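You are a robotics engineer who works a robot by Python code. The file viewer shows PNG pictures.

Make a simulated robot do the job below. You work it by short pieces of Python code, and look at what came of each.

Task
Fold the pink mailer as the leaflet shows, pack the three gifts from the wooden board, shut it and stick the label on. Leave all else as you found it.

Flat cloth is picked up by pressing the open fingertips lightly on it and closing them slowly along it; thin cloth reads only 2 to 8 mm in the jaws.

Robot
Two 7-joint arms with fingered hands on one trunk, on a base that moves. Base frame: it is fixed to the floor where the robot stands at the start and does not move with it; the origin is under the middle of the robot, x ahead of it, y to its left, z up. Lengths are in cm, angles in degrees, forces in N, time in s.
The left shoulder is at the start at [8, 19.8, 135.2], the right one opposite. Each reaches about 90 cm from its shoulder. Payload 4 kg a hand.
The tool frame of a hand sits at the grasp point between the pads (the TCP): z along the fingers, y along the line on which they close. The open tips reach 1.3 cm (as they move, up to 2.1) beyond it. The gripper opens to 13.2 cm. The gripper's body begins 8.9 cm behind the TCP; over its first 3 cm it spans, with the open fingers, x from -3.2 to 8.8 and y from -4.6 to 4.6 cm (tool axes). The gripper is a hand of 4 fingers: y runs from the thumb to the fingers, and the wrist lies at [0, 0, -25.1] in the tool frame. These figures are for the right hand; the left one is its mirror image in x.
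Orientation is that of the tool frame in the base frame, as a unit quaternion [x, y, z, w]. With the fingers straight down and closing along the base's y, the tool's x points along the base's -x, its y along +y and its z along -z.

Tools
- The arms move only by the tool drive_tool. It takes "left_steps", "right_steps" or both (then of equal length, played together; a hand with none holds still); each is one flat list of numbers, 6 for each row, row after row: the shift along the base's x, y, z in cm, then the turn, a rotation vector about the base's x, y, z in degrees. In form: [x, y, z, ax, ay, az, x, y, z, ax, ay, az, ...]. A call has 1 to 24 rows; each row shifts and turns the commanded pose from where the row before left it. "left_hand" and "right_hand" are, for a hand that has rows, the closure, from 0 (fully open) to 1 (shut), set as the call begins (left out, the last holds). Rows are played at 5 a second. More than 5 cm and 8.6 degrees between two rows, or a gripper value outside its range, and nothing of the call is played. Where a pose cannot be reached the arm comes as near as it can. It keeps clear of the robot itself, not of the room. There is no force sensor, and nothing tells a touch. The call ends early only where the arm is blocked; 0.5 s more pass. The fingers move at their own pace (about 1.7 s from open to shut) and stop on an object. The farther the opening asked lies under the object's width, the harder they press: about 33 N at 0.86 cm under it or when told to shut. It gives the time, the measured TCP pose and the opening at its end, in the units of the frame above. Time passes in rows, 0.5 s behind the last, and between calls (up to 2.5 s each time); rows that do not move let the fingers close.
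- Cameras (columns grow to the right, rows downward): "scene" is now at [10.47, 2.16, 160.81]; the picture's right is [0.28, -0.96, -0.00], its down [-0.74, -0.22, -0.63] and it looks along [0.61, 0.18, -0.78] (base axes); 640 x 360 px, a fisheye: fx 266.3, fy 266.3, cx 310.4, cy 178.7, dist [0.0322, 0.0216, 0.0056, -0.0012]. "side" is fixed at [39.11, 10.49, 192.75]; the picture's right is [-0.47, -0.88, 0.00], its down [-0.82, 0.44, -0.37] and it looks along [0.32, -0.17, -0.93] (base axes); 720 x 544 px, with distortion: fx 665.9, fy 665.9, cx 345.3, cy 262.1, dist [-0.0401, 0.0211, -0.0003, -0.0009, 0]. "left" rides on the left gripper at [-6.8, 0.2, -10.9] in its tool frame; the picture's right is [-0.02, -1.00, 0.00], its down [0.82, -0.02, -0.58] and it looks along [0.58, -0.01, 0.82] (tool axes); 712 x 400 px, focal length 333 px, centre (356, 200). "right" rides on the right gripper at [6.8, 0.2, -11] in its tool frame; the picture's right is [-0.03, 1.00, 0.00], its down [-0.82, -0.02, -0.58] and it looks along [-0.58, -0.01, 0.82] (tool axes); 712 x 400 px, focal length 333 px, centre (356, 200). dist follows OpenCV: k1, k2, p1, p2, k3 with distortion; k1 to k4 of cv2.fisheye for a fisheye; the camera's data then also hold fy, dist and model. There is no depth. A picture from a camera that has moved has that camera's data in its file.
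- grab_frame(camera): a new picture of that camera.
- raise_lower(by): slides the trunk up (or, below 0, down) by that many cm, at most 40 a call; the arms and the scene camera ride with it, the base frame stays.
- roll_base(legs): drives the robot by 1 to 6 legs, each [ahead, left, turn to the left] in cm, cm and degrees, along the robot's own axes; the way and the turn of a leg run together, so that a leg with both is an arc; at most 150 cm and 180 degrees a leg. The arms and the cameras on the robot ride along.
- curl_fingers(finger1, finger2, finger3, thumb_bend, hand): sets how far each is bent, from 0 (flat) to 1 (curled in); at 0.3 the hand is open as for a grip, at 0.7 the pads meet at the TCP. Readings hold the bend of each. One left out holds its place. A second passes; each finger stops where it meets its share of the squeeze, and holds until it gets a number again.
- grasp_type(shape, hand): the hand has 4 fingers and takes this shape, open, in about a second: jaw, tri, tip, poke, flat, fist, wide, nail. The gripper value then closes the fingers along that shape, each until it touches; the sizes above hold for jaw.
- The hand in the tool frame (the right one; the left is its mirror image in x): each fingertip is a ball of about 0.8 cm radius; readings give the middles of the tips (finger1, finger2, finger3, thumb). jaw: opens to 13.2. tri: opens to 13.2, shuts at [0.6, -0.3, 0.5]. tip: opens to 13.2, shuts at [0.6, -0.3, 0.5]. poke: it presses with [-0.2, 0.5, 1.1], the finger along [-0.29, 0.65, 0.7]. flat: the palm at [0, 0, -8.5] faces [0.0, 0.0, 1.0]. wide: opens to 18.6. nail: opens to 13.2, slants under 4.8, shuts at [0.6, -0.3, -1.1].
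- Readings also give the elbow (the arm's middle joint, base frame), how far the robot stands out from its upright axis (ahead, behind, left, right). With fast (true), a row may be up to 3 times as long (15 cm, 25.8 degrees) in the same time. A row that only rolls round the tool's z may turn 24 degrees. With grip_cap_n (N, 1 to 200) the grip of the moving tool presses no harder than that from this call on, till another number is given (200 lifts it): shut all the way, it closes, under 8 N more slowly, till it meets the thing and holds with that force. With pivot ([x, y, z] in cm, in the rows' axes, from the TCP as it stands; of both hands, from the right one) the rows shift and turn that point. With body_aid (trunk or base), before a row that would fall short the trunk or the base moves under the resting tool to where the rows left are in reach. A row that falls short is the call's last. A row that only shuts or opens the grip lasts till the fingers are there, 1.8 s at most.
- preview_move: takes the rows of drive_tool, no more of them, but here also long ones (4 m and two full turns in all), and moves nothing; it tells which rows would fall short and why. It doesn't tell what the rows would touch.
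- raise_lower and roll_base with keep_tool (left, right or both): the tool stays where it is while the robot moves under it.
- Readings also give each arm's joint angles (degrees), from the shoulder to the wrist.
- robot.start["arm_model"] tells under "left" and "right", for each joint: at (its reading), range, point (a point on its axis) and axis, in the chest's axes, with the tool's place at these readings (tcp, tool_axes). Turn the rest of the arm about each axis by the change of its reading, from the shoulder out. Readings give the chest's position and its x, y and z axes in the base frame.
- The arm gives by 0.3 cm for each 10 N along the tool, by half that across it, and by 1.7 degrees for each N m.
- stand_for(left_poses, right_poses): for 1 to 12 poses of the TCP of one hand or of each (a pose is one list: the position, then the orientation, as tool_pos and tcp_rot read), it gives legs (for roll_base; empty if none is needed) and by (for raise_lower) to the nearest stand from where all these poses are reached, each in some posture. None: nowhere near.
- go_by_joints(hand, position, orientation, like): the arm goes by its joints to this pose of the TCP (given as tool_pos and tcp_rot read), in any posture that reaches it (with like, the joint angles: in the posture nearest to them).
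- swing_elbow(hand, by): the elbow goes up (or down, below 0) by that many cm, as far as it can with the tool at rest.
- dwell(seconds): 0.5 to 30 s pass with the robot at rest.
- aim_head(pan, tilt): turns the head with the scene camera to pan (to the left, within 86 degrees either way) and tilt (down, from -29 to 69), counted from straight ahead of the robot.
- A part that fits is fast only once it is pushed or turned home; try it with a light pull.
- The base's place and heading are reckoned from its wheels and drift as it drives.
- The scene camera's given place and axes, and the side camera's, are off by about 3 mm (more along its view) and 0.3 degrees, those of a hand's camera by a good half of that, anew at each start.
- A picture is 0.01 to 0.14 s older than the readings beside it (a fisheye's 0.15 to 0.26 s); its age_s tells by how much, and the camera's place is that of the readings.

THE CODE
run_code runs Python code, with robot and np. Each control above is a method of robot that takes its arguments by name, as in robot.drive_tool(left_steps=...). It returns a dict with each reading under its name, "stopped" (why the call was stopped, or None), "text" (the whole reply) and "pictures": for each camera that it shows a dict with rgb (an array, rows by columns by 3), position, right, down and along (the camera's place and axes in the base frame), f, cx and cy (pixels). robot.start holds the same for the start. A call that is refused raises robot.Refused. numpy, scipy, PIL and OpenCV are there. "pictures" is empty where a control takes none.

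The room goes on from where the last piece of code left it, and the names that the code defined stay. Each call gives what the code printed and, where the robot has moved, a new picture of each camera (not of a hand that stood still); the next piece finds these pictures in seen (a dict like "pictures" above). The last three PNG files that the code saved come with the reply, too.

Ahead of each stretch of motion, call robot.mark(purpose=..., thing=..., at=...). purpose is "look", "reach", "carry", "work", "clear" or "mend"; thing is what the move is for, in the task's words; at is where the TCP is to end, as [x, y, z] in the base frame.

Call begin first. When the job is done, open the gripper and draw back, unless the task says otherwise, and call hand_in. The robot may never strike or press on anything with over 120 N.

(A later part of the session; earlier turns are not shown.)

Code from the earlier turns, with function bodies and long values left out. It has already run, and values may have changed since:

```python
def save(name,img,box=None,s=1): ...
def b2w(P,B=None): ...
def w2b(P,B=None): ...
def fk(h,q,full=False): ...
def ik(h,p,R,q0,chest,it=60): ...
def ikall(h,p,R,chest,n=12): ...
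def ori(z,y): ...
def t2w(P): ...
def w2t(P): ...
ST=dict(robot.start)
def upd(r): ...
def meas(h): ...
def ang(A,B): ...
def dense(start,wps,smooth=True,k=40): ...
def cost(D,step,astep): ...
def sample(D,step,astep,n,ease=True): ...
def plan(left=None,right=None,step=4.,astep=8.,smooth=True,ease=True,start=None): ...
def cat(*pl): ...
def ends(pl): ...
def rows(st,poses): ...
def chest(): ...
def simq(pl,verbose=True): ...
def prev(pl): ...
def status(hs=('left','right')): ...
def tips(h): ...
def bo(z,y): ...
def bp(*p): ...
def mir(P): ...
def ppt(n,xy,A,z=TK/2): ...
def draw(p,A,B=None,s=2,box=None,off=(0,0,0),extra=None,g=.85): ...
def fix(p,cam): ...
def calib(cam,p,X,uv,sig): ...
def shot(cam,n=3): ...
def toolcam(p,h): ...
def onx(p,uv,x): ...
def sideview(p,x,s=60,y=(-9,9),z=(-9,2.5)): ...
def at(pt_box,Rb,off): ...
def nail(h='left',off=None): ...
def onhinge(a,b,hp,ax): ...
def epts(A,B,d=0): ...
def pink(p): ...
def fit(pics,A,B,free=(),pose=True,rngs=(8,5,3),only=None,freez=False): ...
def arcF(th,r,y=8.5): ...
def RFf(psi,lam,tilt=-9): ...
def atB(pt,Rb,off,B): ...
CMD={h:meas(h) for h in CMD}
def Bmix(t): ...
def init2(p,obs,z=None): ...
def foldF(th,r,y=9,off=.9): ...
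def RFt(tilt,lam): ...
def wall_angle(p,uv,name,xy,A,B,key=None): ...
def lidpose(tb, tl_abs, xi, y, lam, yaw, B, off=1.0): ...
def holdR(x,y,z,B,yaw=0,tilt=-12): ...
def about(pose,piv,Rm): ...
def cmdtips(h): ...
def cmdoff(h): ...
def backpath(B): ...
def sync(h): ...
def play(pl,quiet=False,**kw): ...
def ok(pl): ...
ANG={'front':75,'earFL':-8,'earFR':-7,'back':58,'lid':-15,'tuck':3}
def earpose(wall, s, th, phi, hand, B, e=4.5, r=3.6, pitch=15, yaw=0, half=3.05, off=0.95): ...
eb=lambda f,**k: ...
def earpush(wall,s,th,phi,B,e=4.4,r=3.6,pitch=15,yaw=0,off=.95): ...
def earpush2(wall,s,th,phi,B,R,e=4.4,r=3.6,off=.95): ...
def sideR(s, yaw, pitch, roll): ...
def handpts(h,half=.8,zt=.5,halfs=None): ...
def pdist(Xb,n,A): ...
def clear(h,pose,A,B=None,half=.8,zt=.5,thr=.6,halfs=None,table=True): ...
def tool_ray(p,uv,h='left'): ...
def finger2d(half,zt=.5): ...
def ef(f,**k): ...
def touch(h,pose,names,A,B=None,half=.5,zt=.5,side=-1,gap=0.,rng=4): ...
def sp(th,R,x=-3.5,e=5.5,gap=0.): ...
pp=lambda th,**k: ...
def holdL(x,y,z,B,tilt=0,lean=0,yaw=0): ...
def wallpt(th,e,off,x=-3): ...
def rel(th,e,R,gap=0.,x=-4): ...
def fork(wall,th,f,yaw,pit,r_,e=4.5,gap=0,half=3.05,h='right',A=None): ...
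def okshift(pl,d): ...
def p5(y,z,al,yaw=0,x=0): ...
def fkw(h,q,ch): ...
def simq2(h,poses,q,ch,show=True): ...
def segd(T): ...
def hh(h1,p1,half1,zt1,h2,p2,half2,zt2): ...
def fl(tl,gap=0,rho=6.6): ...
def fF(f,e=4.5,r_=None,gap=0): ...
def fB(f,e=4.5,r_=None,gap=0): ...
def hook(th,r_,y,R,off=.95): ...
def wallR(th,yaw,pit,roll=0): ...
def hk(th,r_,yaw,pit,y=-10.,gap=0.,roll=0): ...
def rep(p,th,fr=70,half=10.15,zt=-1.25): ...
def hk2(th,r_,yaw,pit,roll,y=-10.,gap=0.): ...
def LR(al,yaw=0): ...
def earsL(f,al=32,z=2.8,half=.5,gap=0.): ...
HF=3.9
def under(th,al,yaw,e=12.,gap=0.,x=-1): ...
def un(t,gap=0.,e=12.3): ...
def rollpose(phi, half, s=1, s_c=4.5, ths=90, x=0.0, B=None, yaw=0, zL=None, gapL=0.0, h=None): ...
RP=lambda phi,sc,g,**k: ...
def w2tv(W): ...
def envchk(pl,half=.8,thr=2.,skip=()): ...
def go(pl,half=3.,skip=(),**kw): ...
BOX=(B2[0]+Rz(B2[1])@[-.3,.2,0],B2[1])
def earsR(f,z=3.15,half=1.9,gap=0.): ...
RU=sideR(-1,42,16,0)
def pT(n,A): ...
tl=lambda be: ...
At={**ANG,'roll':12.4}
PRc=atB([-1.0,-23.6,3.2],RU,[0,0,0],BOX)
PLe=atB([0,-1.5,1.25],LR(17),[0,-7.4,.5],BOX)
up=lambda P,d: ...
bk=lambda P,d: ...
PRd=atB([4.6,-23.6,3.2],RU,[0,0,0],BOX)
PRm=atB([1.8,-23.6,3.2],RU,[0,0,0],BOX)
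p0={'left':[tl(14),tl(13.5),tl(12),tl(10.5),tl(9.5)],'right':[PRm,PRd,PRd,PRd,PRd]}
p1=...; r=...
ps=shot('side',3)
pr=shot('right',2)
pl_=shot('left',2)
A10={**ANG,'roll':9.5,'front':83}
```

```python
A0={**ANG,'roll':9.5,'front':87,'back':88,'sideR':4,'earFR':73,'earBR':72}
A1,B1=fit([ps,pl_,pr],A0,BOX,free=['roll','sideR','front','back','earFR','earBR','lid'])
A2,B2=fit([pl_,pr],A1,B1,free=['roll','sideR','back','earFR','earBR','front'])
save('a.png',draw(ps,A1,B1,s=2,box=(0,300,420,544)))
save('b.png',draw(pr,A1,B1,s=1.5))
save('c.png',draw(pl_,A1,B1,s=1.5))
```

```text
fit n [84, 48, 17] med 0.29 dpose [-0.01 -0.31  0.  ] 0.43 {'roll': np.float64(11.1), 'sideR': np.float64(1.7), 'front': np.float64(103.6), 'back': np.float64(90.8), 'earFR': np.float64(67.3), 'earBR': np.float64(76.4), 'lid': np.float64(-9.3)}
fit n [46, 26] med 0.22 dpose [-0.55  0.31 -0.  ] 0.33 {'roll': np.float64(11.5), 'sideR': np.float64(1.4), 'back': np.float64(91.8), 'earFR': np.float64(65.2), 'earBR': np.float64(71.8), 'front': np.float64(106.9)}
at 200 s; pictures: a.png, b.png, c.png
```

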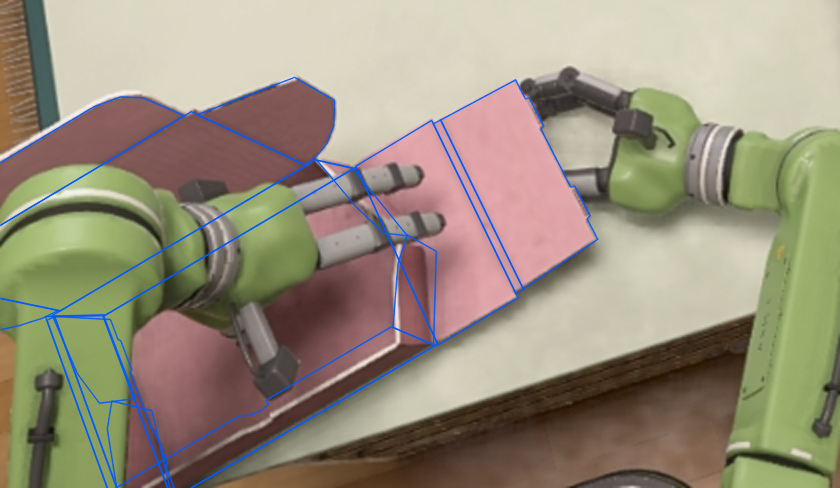

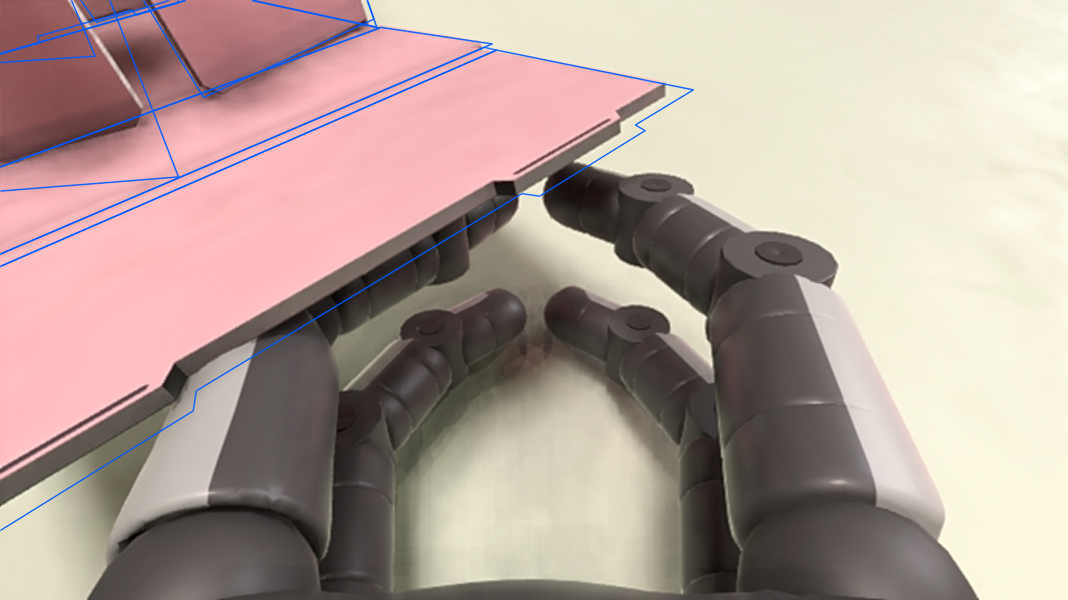

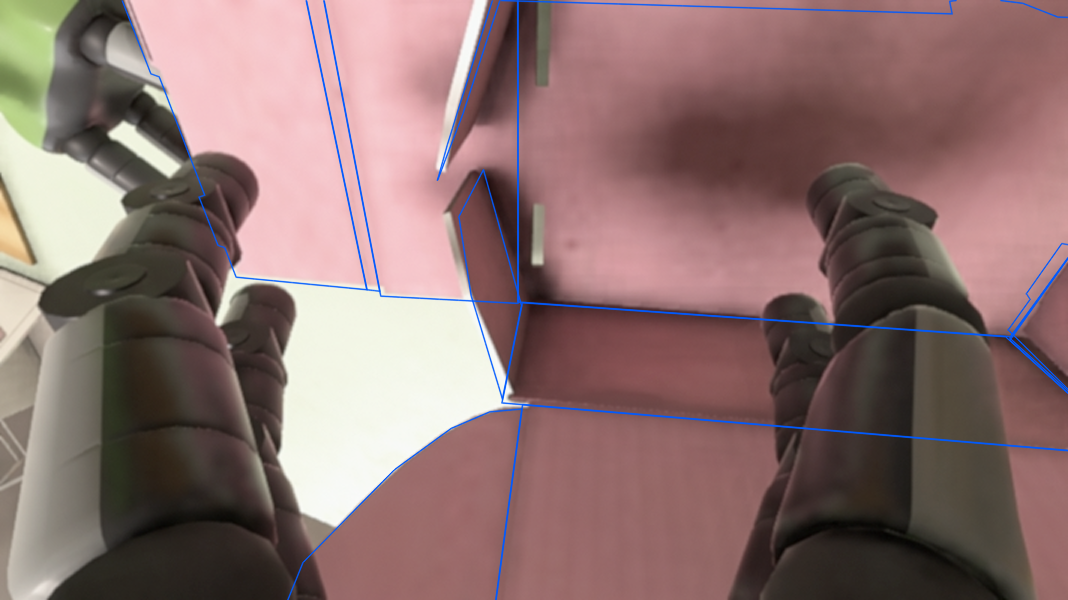

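```python
A0={**ANG,'roll':11.2,'front':88,'back':91,'sideR':1.5,'earFR':70,'earBR':71,'lid':-9.5}
A1,B1=fit([ps,pl_,pr],A0,(b2w([-.1,.15,0]),BOX[1]),free=['roll','back'],rngs=(4,3))
print(w2b(B1[0]),np.degrees(B1[1]-BOX[1]))
save('a.png',draw(ps,A1,B1,s=3,box=(0,320,320,544)))
save('b.png',draw(pr,A1,B1,s=1.5))
save('c.png',draw(pl_,A1,B1,s=1.5))
```

```text
fit n [89, 40, 26] med 0.45 dpose [ 0.33 -0.42 -0.  ] -0.28 {'roll': np.float64(11.2), 'back': np.float64(91.4)}
[ 2.27184340e-01 -2.66305342e-01 -2.88338119e-06] -0.2823602215749365
at 200 s; pictures: a.png, b.png, c.png
```

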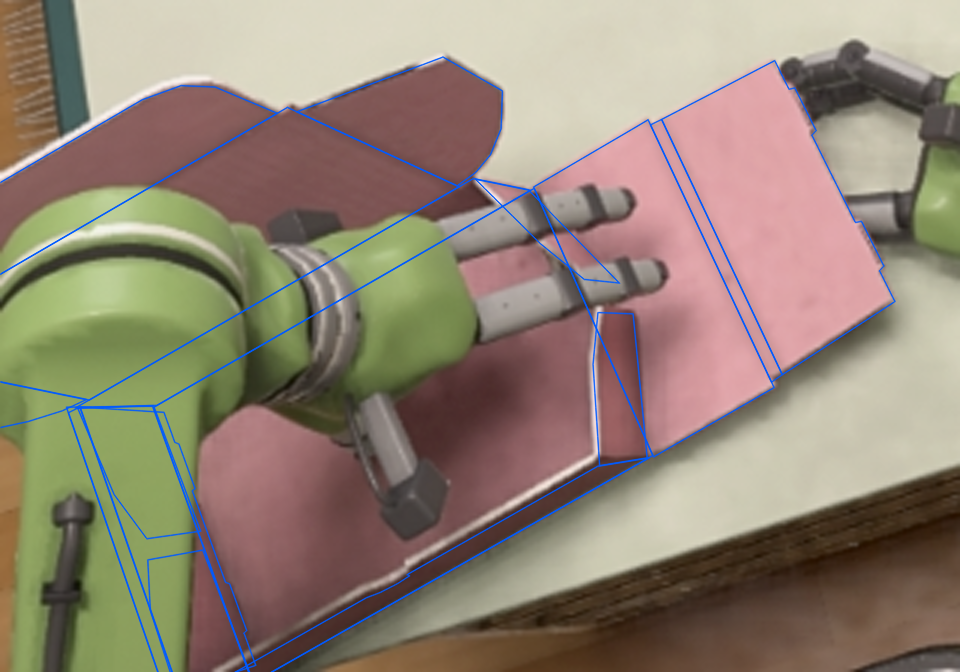

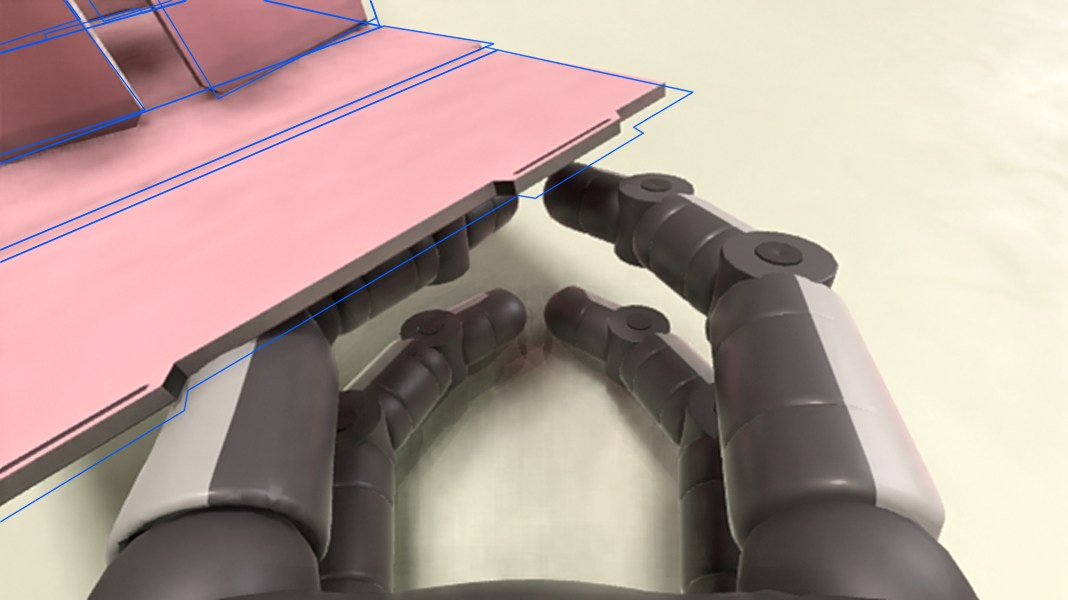

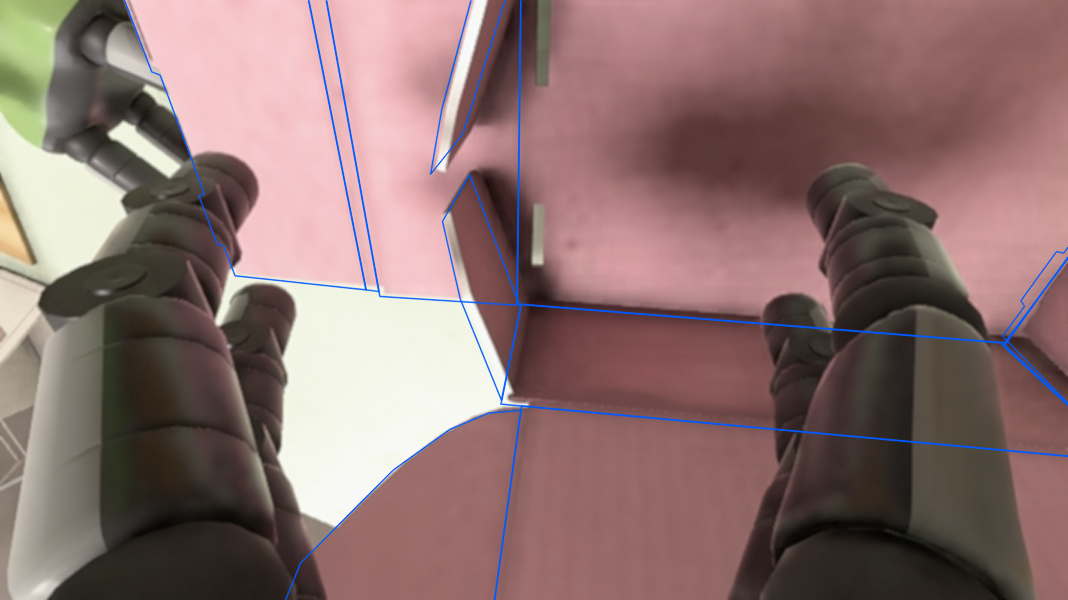

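```python
PLe=atB([0.05,-1.5,1.15],LR(17),[0,-7.4,.5],BOX)
pa=plan(left=[up(PLe,3.2)],step=3); pb={'left':[up(PLe,2.3),up(PLe,1.4),up(PLe,.6),PLe]}
for P in pa['left']: print(clear('left',P,A1,half=7.4,thr=.7))
robot.mark(purpose='work',thing='right ears of the mailer',at=PLe[0].round(1).tolist())
r=go(cat(pa,pb),half=7.4)
status(['right']); print(w2b(tips('left')).round(2))
ps=shot('side',3); pr=shot('right',2); pl_=shot('left',2)
A2={**ANG,'roll':0,'front':85,'back':85,'sideR':30,'earFR':70,'earBR':71,'lid':-9.5}
save('a.png',draw(ps,A2,BOX,s=3,box=(0,320,320,544)))
save('b.png',draw(pr,A2,BOX,s=1.5))
save('c.png',draw(pl_,A2,BOX,s=1.5))
```

```text
{}
{}
{}
{'floor': ('thT', 0.7)}
left box [ 0.08 -8.6   4.03] err [ 0.03 -0.16  0.24] [ 0.3 -0.   0. ] w 13.15 q [-24, -20, 50, 73, 52, -115, -16] elb [35.0, 51.0, 111.0]
right box [  4.25 -23.75   3.13] err [-0.35 -0.15 -0.07] [-0.2 -0.   0.1] w 0.58 q [30, -11, 28, 58, 107, -103, 17] elb [27.0, 12.0, 107.0]
[[ -1.71 -15.81   5.72]
 [  1.85 -15.9    5.67]
 [  1.86  -1.64   1.46]
 [ -1.81  -1.59   1.41]]
at 203 s; pictures: scene, left, side, a.png, b.png, c.png
```

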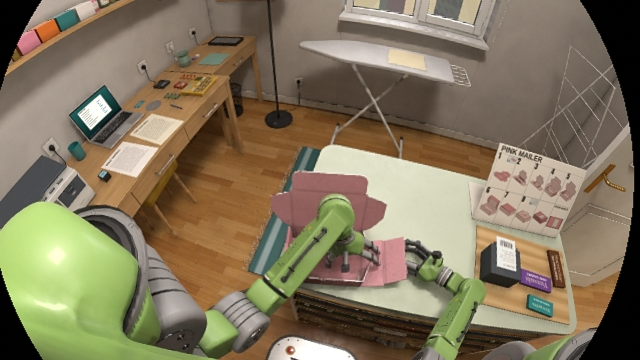

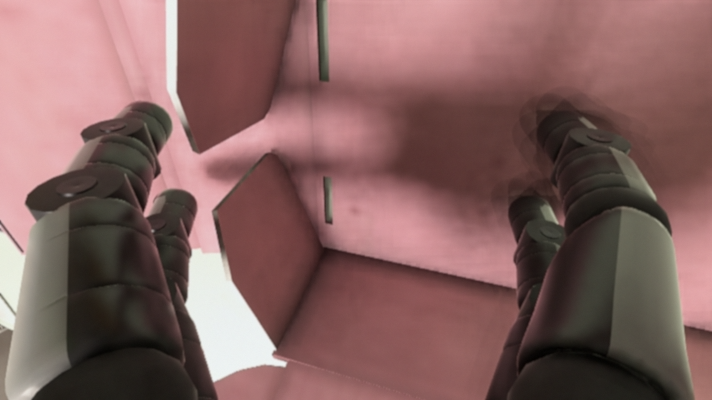

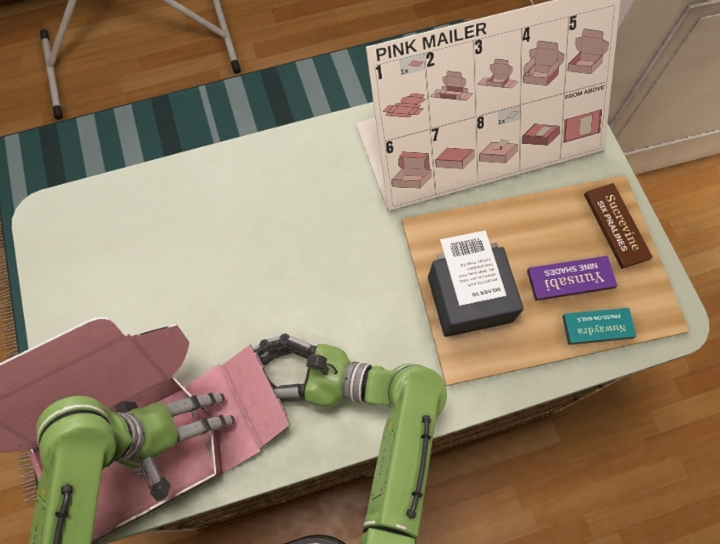

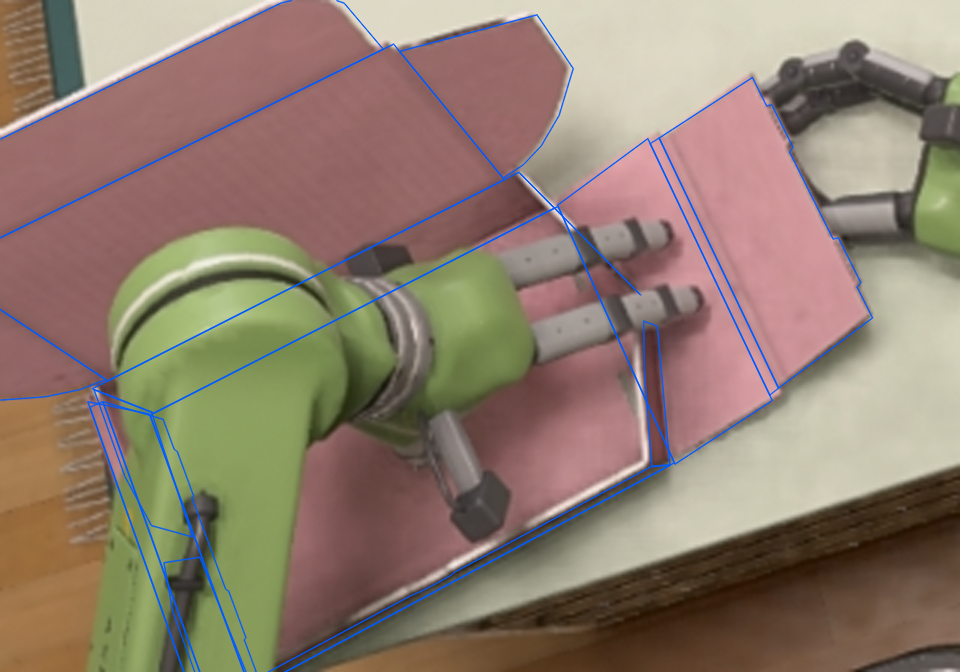

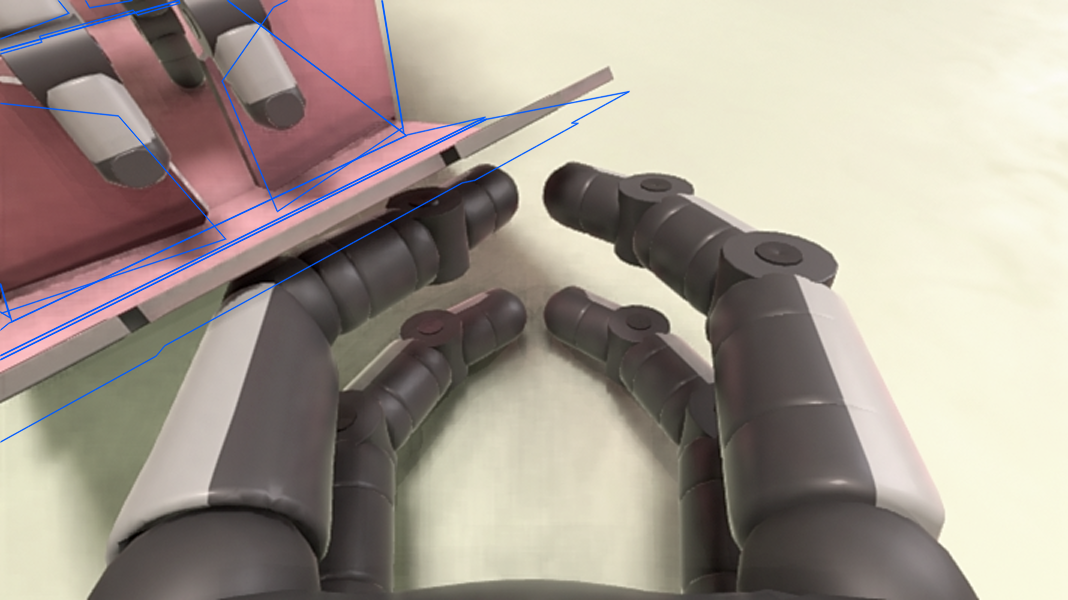

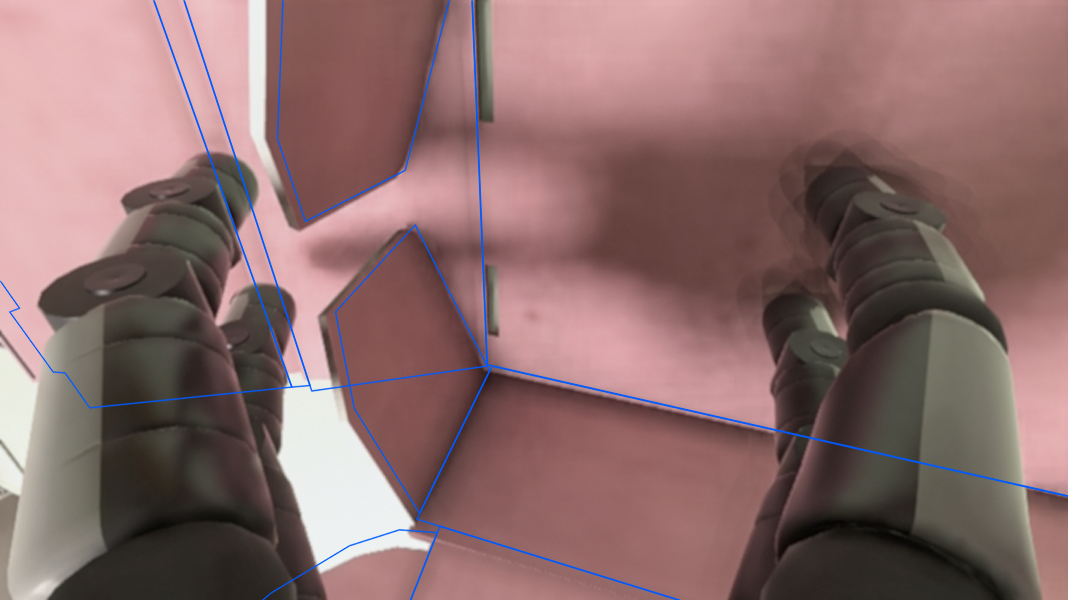

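```python
robot.mark(purpose='work',thing='right ears of the mailer',at=PLe[0].round(1).tolist())
r=upd(robot.curl_fingers(finger1=.575,finger2=.575,hand='left')); print(r['text'][:900])
status(); print(w2b(tips('left')).round(2), ST['left_fingertips'])
ps=shot('side',3); pr=shot('right',2); pl_=shot('left',2)
A2={**ANG,'roll':0,'front':87,'back':87,'sideR':31,'earFR':98,'earBR':98,'lid':-9.5}
save('a.png',draw(ps,A2,BOX,s=3,box=(0,320,320,544)))
save('b.png',draw(pr,A2,BOX,s=1.5))
save('c.png',draw(pl_,A2,BOX,s=1.5))
```

```text
clock: 203.8
left_tool_pos: [60.59, 26.55, 89.84]
left_tcp_rot: [0.989, 0.004, 0.001, 0.146]
left_width: 9.6
left_shape: fingers
left_bend: [0.52, 0.49, 0.3, 0.33]
left_fingertips: [[-1.79, 3.64, 0.8], [1.76, 4.1, 1.03], [1.78, -7.4, 0.47], [-1.89, -7.46, 0.5]]
left_joint angles: [-23.9, -20.0, 50.4, 72.9, 51.6, -114.5, -15.7]
left_elbow: [35.29, 51.15, 110.76]
right_tool_pos: [64.91, 11.4, 88.99]
right_tcp_rot: [0.728, 0.33, 0.549, -0.246]
right_width: 0.38
right_shape: wide
right_bend: [0.68, 0.69, 0.69, 0.69]
right_fingertips: [[1.81, 1.08, 0.5], [-1.83, 1.06, 0.5], [-1.8, -1.04, 0.46], [1.77, -1.16, 0.69]]
right_joint angles: [30.4, -10.7, 27.8, 57.8, 106.6, -102.8, 17.5]
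right_elbow: [27.42, 12.05, 107.46]
trunk travel left (down, up): [-79.9, 4.1]
robot x, y, heading: [18.71, 36.41, -10.1]
stands out: [53.0, 27.5, 29.3, 42.5]
chest position: [19.07, 36.09, 138.85]
chest axes: [[0.9
left box [ 0.06 -8.56  3.99] err [ 0.01 -0.13  0.2 ] [ 0.2 -0.  -0.1] w 9.6 q [-24, -20, 50, 73, 52, -114, -16] elb [35.0, 51.0, 111.0]
right box [  4.24 -23.76   3.14] err [-0.36 -0.16 -0.06] [-0.2 -0.1  0. ] w 0.38 q [30, -11, 28, 58, 107, -103, 18] elb [27.0, 12.0, 107.0]
[[ -1.73 -12.28   4.27]
 [  1.82 -12.79   4.19]
 [  1.85  -1.62   1.4 ]
 [ -1.82  -1.57   1.35]] [[-1.79, 3.64, 0.8], [1.76, 4.1, 1.03], [1.78, -7.4, 0.47], [-1.89, -7.46, 0.5]]
at 205 s; pictures: scene, left, side, a.png, b.png, c.png
```

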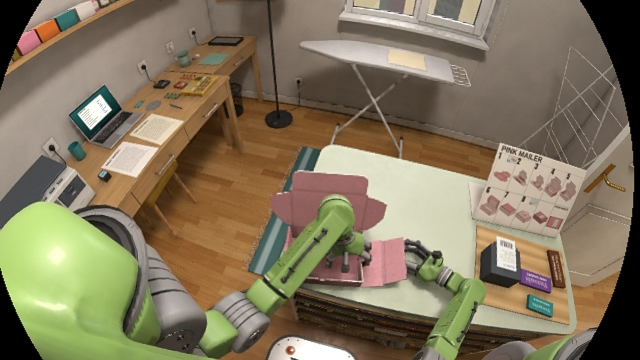

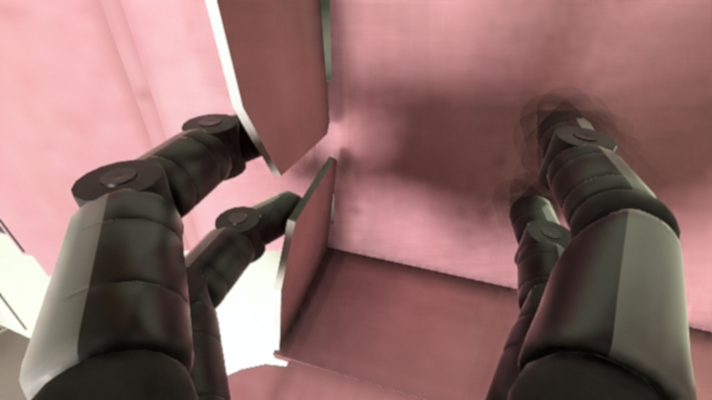

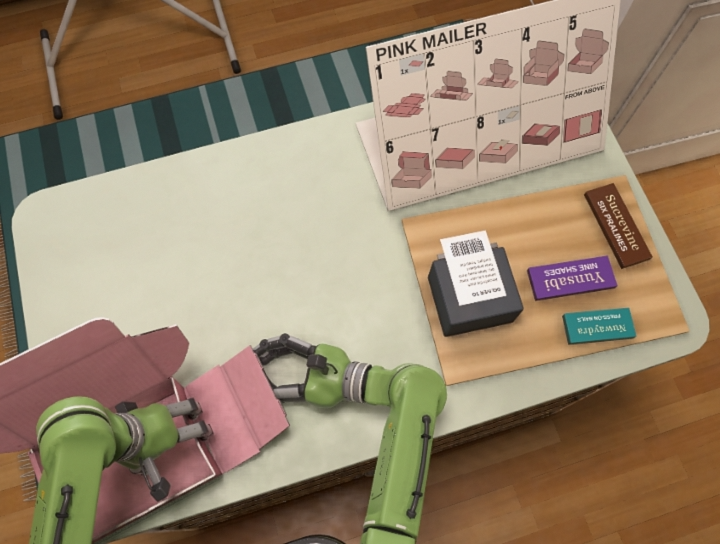

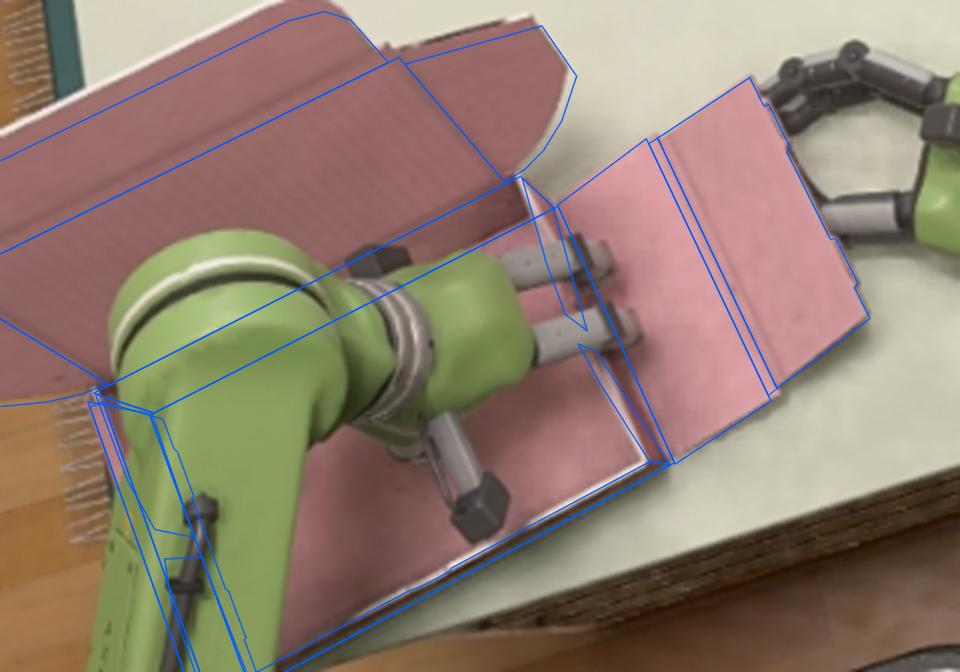

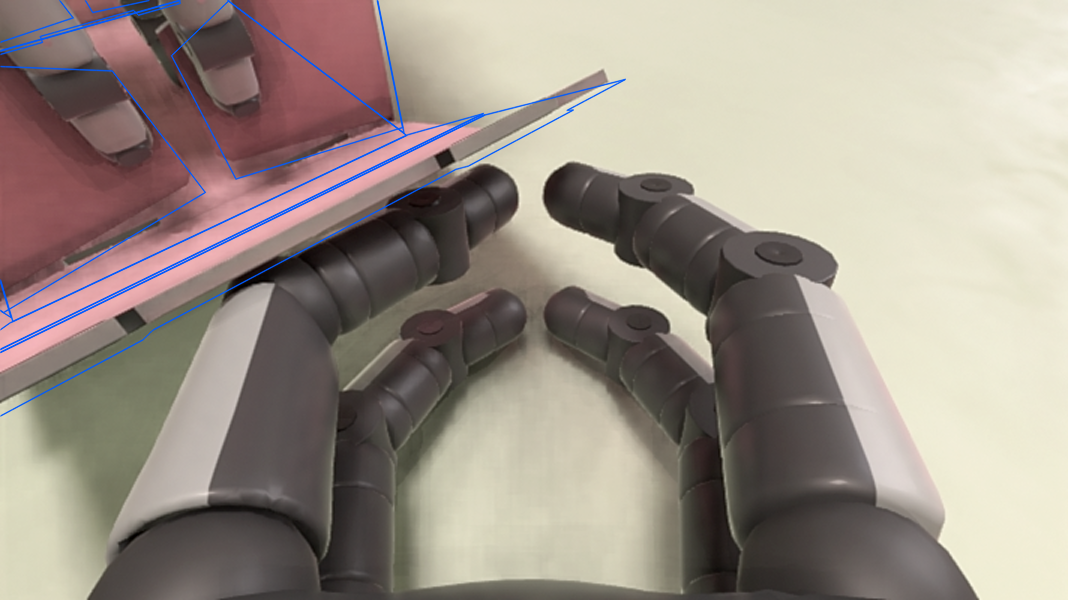

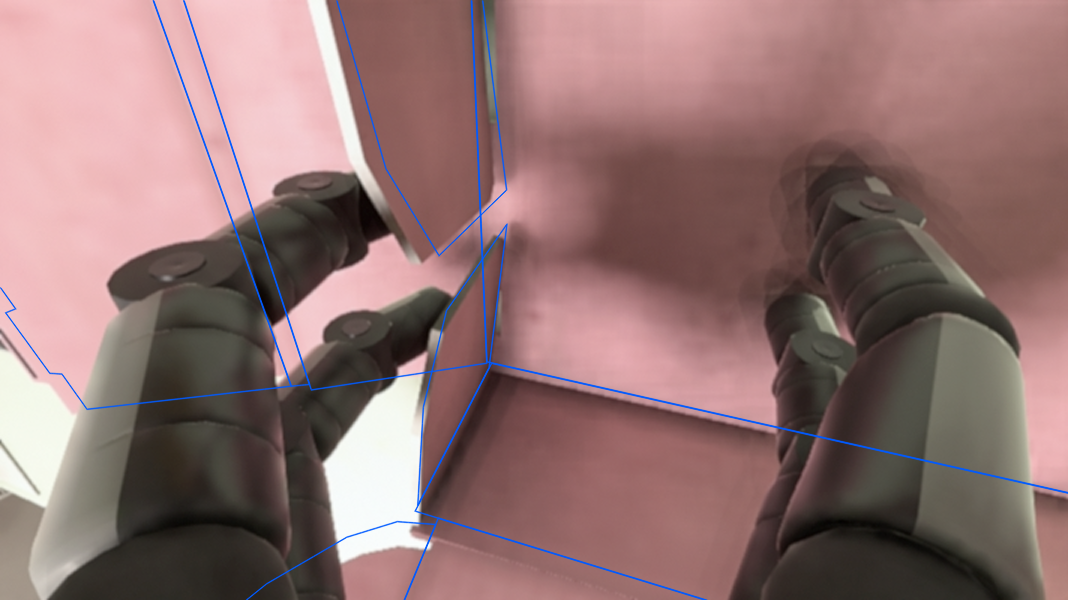

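```python
g=robot.grab_frame(camera='left'); print({k:g[k] for k in g if k.startswith('left')})
ANG.update(back=83,front=86,lid=-9.5,earFR=95,earBR=95,sideR=31)
def wptR(th,e,off,x): 
    t=np.radians(th); return np.array([x,-(11.62+e*np.cos(t)+off*np.sin(t)),.1+e*np.sin(t)-off*np.cos(t)])
RN=['sideR','spineR','innerR']
def undR(th,e,x,yaw,pitch,roll,half=1.1,gap=0.):
    return touch('right',atB(wptR(th,e,0,x),sideR(-1,yaw,pitch,roll),[0,0,.5],BOX),RN,{**ANG,'sideR':th},half=half,gap=gap,rng=8)
K=[(36,10.8,3.8,39,15,4),(43,10,2.8,34,14,14),(50,9.2,1.8,28,13,28),(57,8.4,1.,22,12,44),(66,7.6,.5,15,10,60),(77,6.9,0,8,8,76),(88,6.4,0,3,6,90)]
PR=[undR(*k) for k in K]
for k,P in zip(K,PR): print(k,w2b(P[0]).round(1),clear('right',P,{**ANG,'sideR':k[0]},half=1.1,thr=.6),envchk({'right':[P]},1.1,thr=3))
simq({'right':PR}); print(robot.start['arm_model']['right'] if 0 else [j['range'] for j in robot.start['arm_model']['right']['joints']] if 'joints' in robot.start['arm_model']['right'] else robot.start['arm_model']['right'])
RP=[rollpose(ph,HF,s=-1) for ph in(5,25,50,72,92,108)]
for x in RP: print(w2b(x[0][0]).round(1),round(x[1],1),round(x[2],1),round(x[3],2),x[0][1].round(2)[:,1])
simq({'right':PR+[x[0] for x in RP]})
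```

```text
{}
(36, 10.8, 3.8, 39, 15, 4) [  3.5 -22.6   4.1] {'innerR': ('thm', -0.0)} {}
(43, 10, 2.8, 34, 14, 14) [  2.5 -21.2   5.1] {'innerR': ('thT', -0.0)} {}
(50, 9.2, 1.8, 28, 13, 28) [  1.6 -19.9   5.7] {'innerR': ('f1T', -0.0)} {}
(57, 8.4, 1.0, 22, 12, 44) [  0.8 -18.7   5.9] {'innerR': ('f1T', -0.0)} {}
(66, 7.6, 0.5, 15, 10, 60) [  0.4 -17.2   6.3] {'innerR': ('f1T', -0.0)} {}
(77, 6.9, 0, 8, 8, 76) [ -0.1 -15.3   6.5] {'spineR': ('f1T', 0.2), 'innerR': ('f1T', -0.0)} {}
(88, 6.4, 0, 3, 6, 90) [ -0.  -13.5   6.5] {'sideR': ('f1T', 0.1), 'spineR': ('f1T', -0.0), 'innerR': ('f1T', 0.0)} {('right', 'table'): (2.6, 'wrist', 0)}
right n 7 ikerr 0.00 end [  17.   10.   14.   47.  133. -144.  -56.] min [  17.  -12.   14.   47.  109. -144.  -56.] max [  30.   10.   28.   60.  133. -107.   16.]
{'at': [-12.06, -50.08, 87.95, 80.19, 105.82, 163.86, 27.89], 'range': [[-107.0, 107.0], [-66.0, 124.0], [-26.0, 95.0], [2.0, 147.0], [-164.0, 164.0], [-164.0, 164.0], [-172.0, 172.0]], 'point': [[7.86, -19.77, 10.02], [7.87, -19.77, 0.02], [-4.72, -22.46, -10.77], [8.15, -19.71, -21.8], [18.24, -17.56, -20.38], [36.13, -13.73, -10.61], [36.14, -13.73, -17.61]], 'axis': [[0.001, 0.0001, -1.0], [0.209, -0.9779, 0.0001], [0.209, -0.9779, 0.0001], [0.209, -0.9779, 0.0001], [0.8625, 0.1844, 0.4712], [0.766, 0.4051, -0.4992], [0.0012, 0.0002, -1.0]], 'slides': [False, False, False, False, False, False, False], 'tcp': [36.16, -13.73, -35.74], 'tool_axes': [[-1.0, 0.0, -0.0012], [0.0, 1.0, 0.0002], [0.0012, 0.0002, -1.0]], 'A': array([[ 9.99999495e-04,  9.99999495e-05, -9.99999495e-01],
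       [ 2.09003196e-01, -9.77914952e-01,  1.00001529e-04],
       [ 2.09003196e-01, -9.77914952e-01,  1.00001529e-04],
       [ 2.09003196e-01, -9.77914952e-01,  1.00001529e-04],
       [ 8.62526286e-01,  1.84405620e-01,  4.71214360e-01],
       [ 7.65976006e-01,  4.05087311e-01, -4.99184363e-01],
       [ 1.19999911e-03,  1.99999852e-04, -9.99999260e-01]]), 'P': array([[ 7.860e+00, -1.977e+01,  1.002e+01],
       [ 7.870e+00, -1.977e+01,  2.000e-02],
       [-4.720e+00, -2.246e+01, -1.077e+01],
       [ 8.150e+00, -1.971e+01, -2.180e+01],
       [ 1.824e+01, -1.756e+01, -2.038e+01],
       [ 3.613e+01, -1.373e+01, -1.061e+01],
       [ 3.614e+01, -1.373e+01, -1.761e+01]]), 'lo': array([-107.,  -66.,  -26.,    2., -164., -164., -172.]), 'hi': array([107., 124.,  95., 147., 164., 164., 172.])}
[  0.  -12.9   8.4] 86.9 4.4 3.9 [-0.    0.05  1.  ]
[  0.  -12.    8.6] 74.1 4.6 3.9 [-0.    0.27  0.96]
[ -0.  -11.    8.3] 58.5 4.6 3.9 [-0.01  0.52  0.85]
[  0.  -10.3   7.5] 46.6 4.2 3.9 [-0.01  0.69  0.73]
[ 0.  -9.9  6.3] 39.8 3.3 3.9 [-0.01  0.77  0.64]
[-0.  -9.9  5. ] 38.4 2.1 3.9 [-0.01  0.78  0.62]
right n 13 ikerr 0.01 end [  -2.   -7.   28.   81.   88. -133.  -41.] min [  -2.  -12.   14.   45.   88. -150.  -56.] max [  30.   11.   30.   81.  140. -107.   16.]
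at 205 s; pictures: none, as the robot has not moved
```

```python
NE=[0,-8.22,1.46]
e0=w2b(PLe[0]+PLe[1]@NE); print(e0)
def pvL(al): return atB(e0+[0,0,-.15*(al-17)/51],LR(al),NE,BOX)
hs={'f1':(3.2,.6),'f2':(3.2,.6)}
for al,th,P in zip((17,24,32,41,50,59,68),(57,57,60,66,72,80,88),[PR[3]]*7):
    PL=pvL(al); A={**ANG,'sideR':th,'earFR':90,'earBR':90}
    print(al,th,w2b(PL[0]+PL[1]@[0,3.2,.6]).round(1),clear('left',PL,A,half=7.4,halfs=hs,thr=1.,table=False))
simq({'left':[pvL(a) for a in range(17,69,5)]}); print(ok({'left':[pvL(a) for a in range(22,69,5)]}), envchk({'left':[pvL(68)]},7.4,thr=4))
def hh2(PL,hsL,PRr,half):
    P,Ra,N=handpts('left',7.4,.5,hsL); Q,Rb,M=handpts('right',half,.5)
    D=np.linalg.norm((PL[0]+P@PL[1].T)[:,None]-(PRr[0]+Q@PRr[1].T)[None],axis=2)-Ra[:,None]-Rb[None]; i,j=np.unravel_index(D.argmin(),D.shape)
    return str(N[i]),str(M[j]),round(float(D[i,j]),1)
for hsL in({'f1':(.45,.5),'f2':(.45,.5)},{'f1':(10.15,-1.25),'f2':(10.15,-1.25)}):
  for x,ph in zip(RP,(5,25,50,72,92,108)):
    print(ph,hh2(pvL(68),hsL,x[0],HF),clear('left',pvL(68),{**ANG,**x[4]},half=7.4,halfs=hsL,thr=1.,table=False))
```

```text
[ 0.05       -0.99650694 -0.00779736]
17 57 [  0.  -11.7   4.2] {'floor': ('f3T', 0.1), 'earFR': ('f1T', -0.7), 'earBR': ('f2T', -0.7)}
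24 57 [  0.  -11.1   5.4] {'floor': ('f3T', 0.2), 'earFR': ('f1d', -0.8), 'earBR': ('f2d', -0.8)}
32 60 [  0.1 -10.2   6.7] {'floor': ('f3T', 0.2), 'earFR': ('f1T', 0.4), 'earBR': ('f2T', 0.4)}
41 66 [ 0.1 -9.1  8.1] {'floor': ('f3T', 0.2)}
50 72 [ 0.  -7.7  9.2] {'floor': ('f3T', 0.1)}
59 80 [ 0.  -6.1 10.1] {'floor': ('f3T', 0.0)}
68 88 [ 0.  -4.5 10.8] {'floor': ('f3T', -0.1)}
left n 11 ikerr 0.00 end [  12.  -27.   40.   75.  103. -111.  -57.] min [ -24.  -29.   40.   73.   52. -114.  -57.] max [  12.  -20.   50.   82.  103. -105.  -16.]
True {}
5 ('f1d', 'f1T', 8.0) {'floor': ('f3T', -0.1)}
25 ('f1d', 'f1T', 6.4) {'floor': ('f3T', -0.1)}
50 ('f1d', 'f1T', 4.2) {'floor': ('f3T', -0.1)}
72 ('f2d', 'f2T', 2.6) {'floor': ('f3T', -0.1), 'innerR': ('f2d', 0.9)}
92 ('f2T', 'f2T', 1.6) {'floor': ('f3T', -0.1), 'innerR': ('f2T', 0.6)}
108 ('f1T', 'f1d', 1.6) {'floor': ('f3T', -0.1)}
5 ('f1T', 'f1T', 7.2) {'floor': ('f3T', -0.1)}
25 ('f1T', 'f1d', 5.9) {'floor': ('f3T', -0.1)}
50 ('f1T', 'f1m', 4.5) {'floor': ('f3T', -0.1)}
72 ('f1T', 'f1p', 3.5) {'floor': ('f3T', -0.1)}
92 ('f1T', 'f1p', 3.6) {'floor': ('f3T', -0.1)}
108 ('f2T', 'f2p', 4.6) {'floor': ('f3T', -0.1)}
at 205 s; pictures: scene, side
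```

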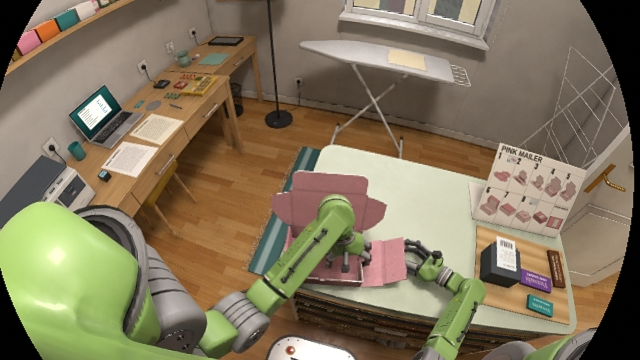

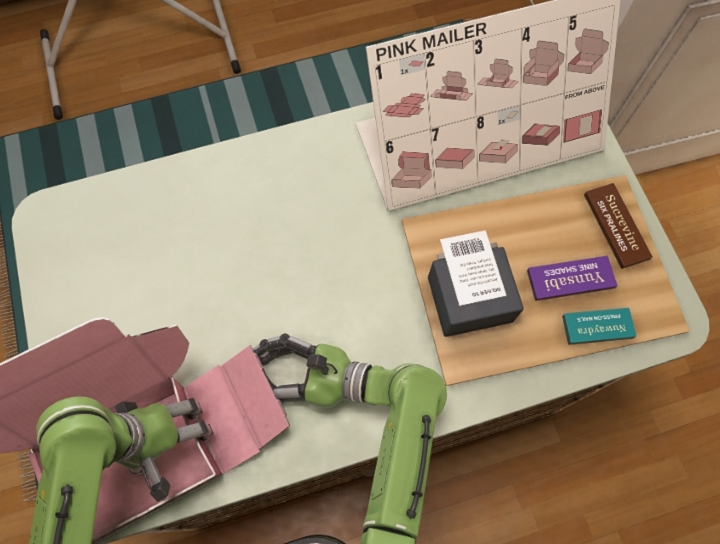

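```python
PLe2=up(PLe,-.33)
pl=plan(right=PR[:4],step=1.6,astep=8)
n=len(pl['right']); pl={'left':[PLe2]*(n+1),'right':[CMD['right']]+pl['right']}
robot.mark(purpose='work',thing='right side wall of the mailer',at=PR[3][0].round(1).tolist())
r=go(pl,half=1.1)
print(w2b(tips('left')).round(2), ST['left_fingertips'],ST['left_bend'])
ps=shot('side',3); pr=shot('right',2); pl_=shot('left',2)
A2={**ANG,'sideR':57}
save('a.png',draw(ps,A2,BOX,s=3,box=(0,320,320,544)))
save('b.png',draw(pr,A2,BOX,s=1.5))
save('c.png',draw(pl_,A2,BOX,s=1.5))
```

```text
left box [ 0.2  -8.5   3.73] err [ 0.15 -0.07  0.27] [ 0.8 -0.1  0.2] w 8.83 q [-24, -20, 50, 72, 51, -114, -16] elb [35.0, 51.0, 111.0]
right box [  0.76 -18.89   5.8 ] err [-0.05 -0.16 -0.1 ] [-0.2  0.1  0. ] w 0.42 q [27, -5, 25, 57, 120, -128, -15] elb [29.0, 11.0, 107.0]
[[ -1.62 -11.48   4.11]
 [  2.03 -11.61   3.92]
 [  1.96  -1.41   1.25]
 [ -1.7   -1.48   1.16]] [[-1.83, 2.97, 0.46], [1.82, 3.05, 0.69], [1.77, -7.49, 0.41], [-1.89, -7.46, 0.5]] [0.57, 0.57, 0.29, 0.33]
at 208 s; pictures: scene, right, side, a.png, b.png, c.png
```

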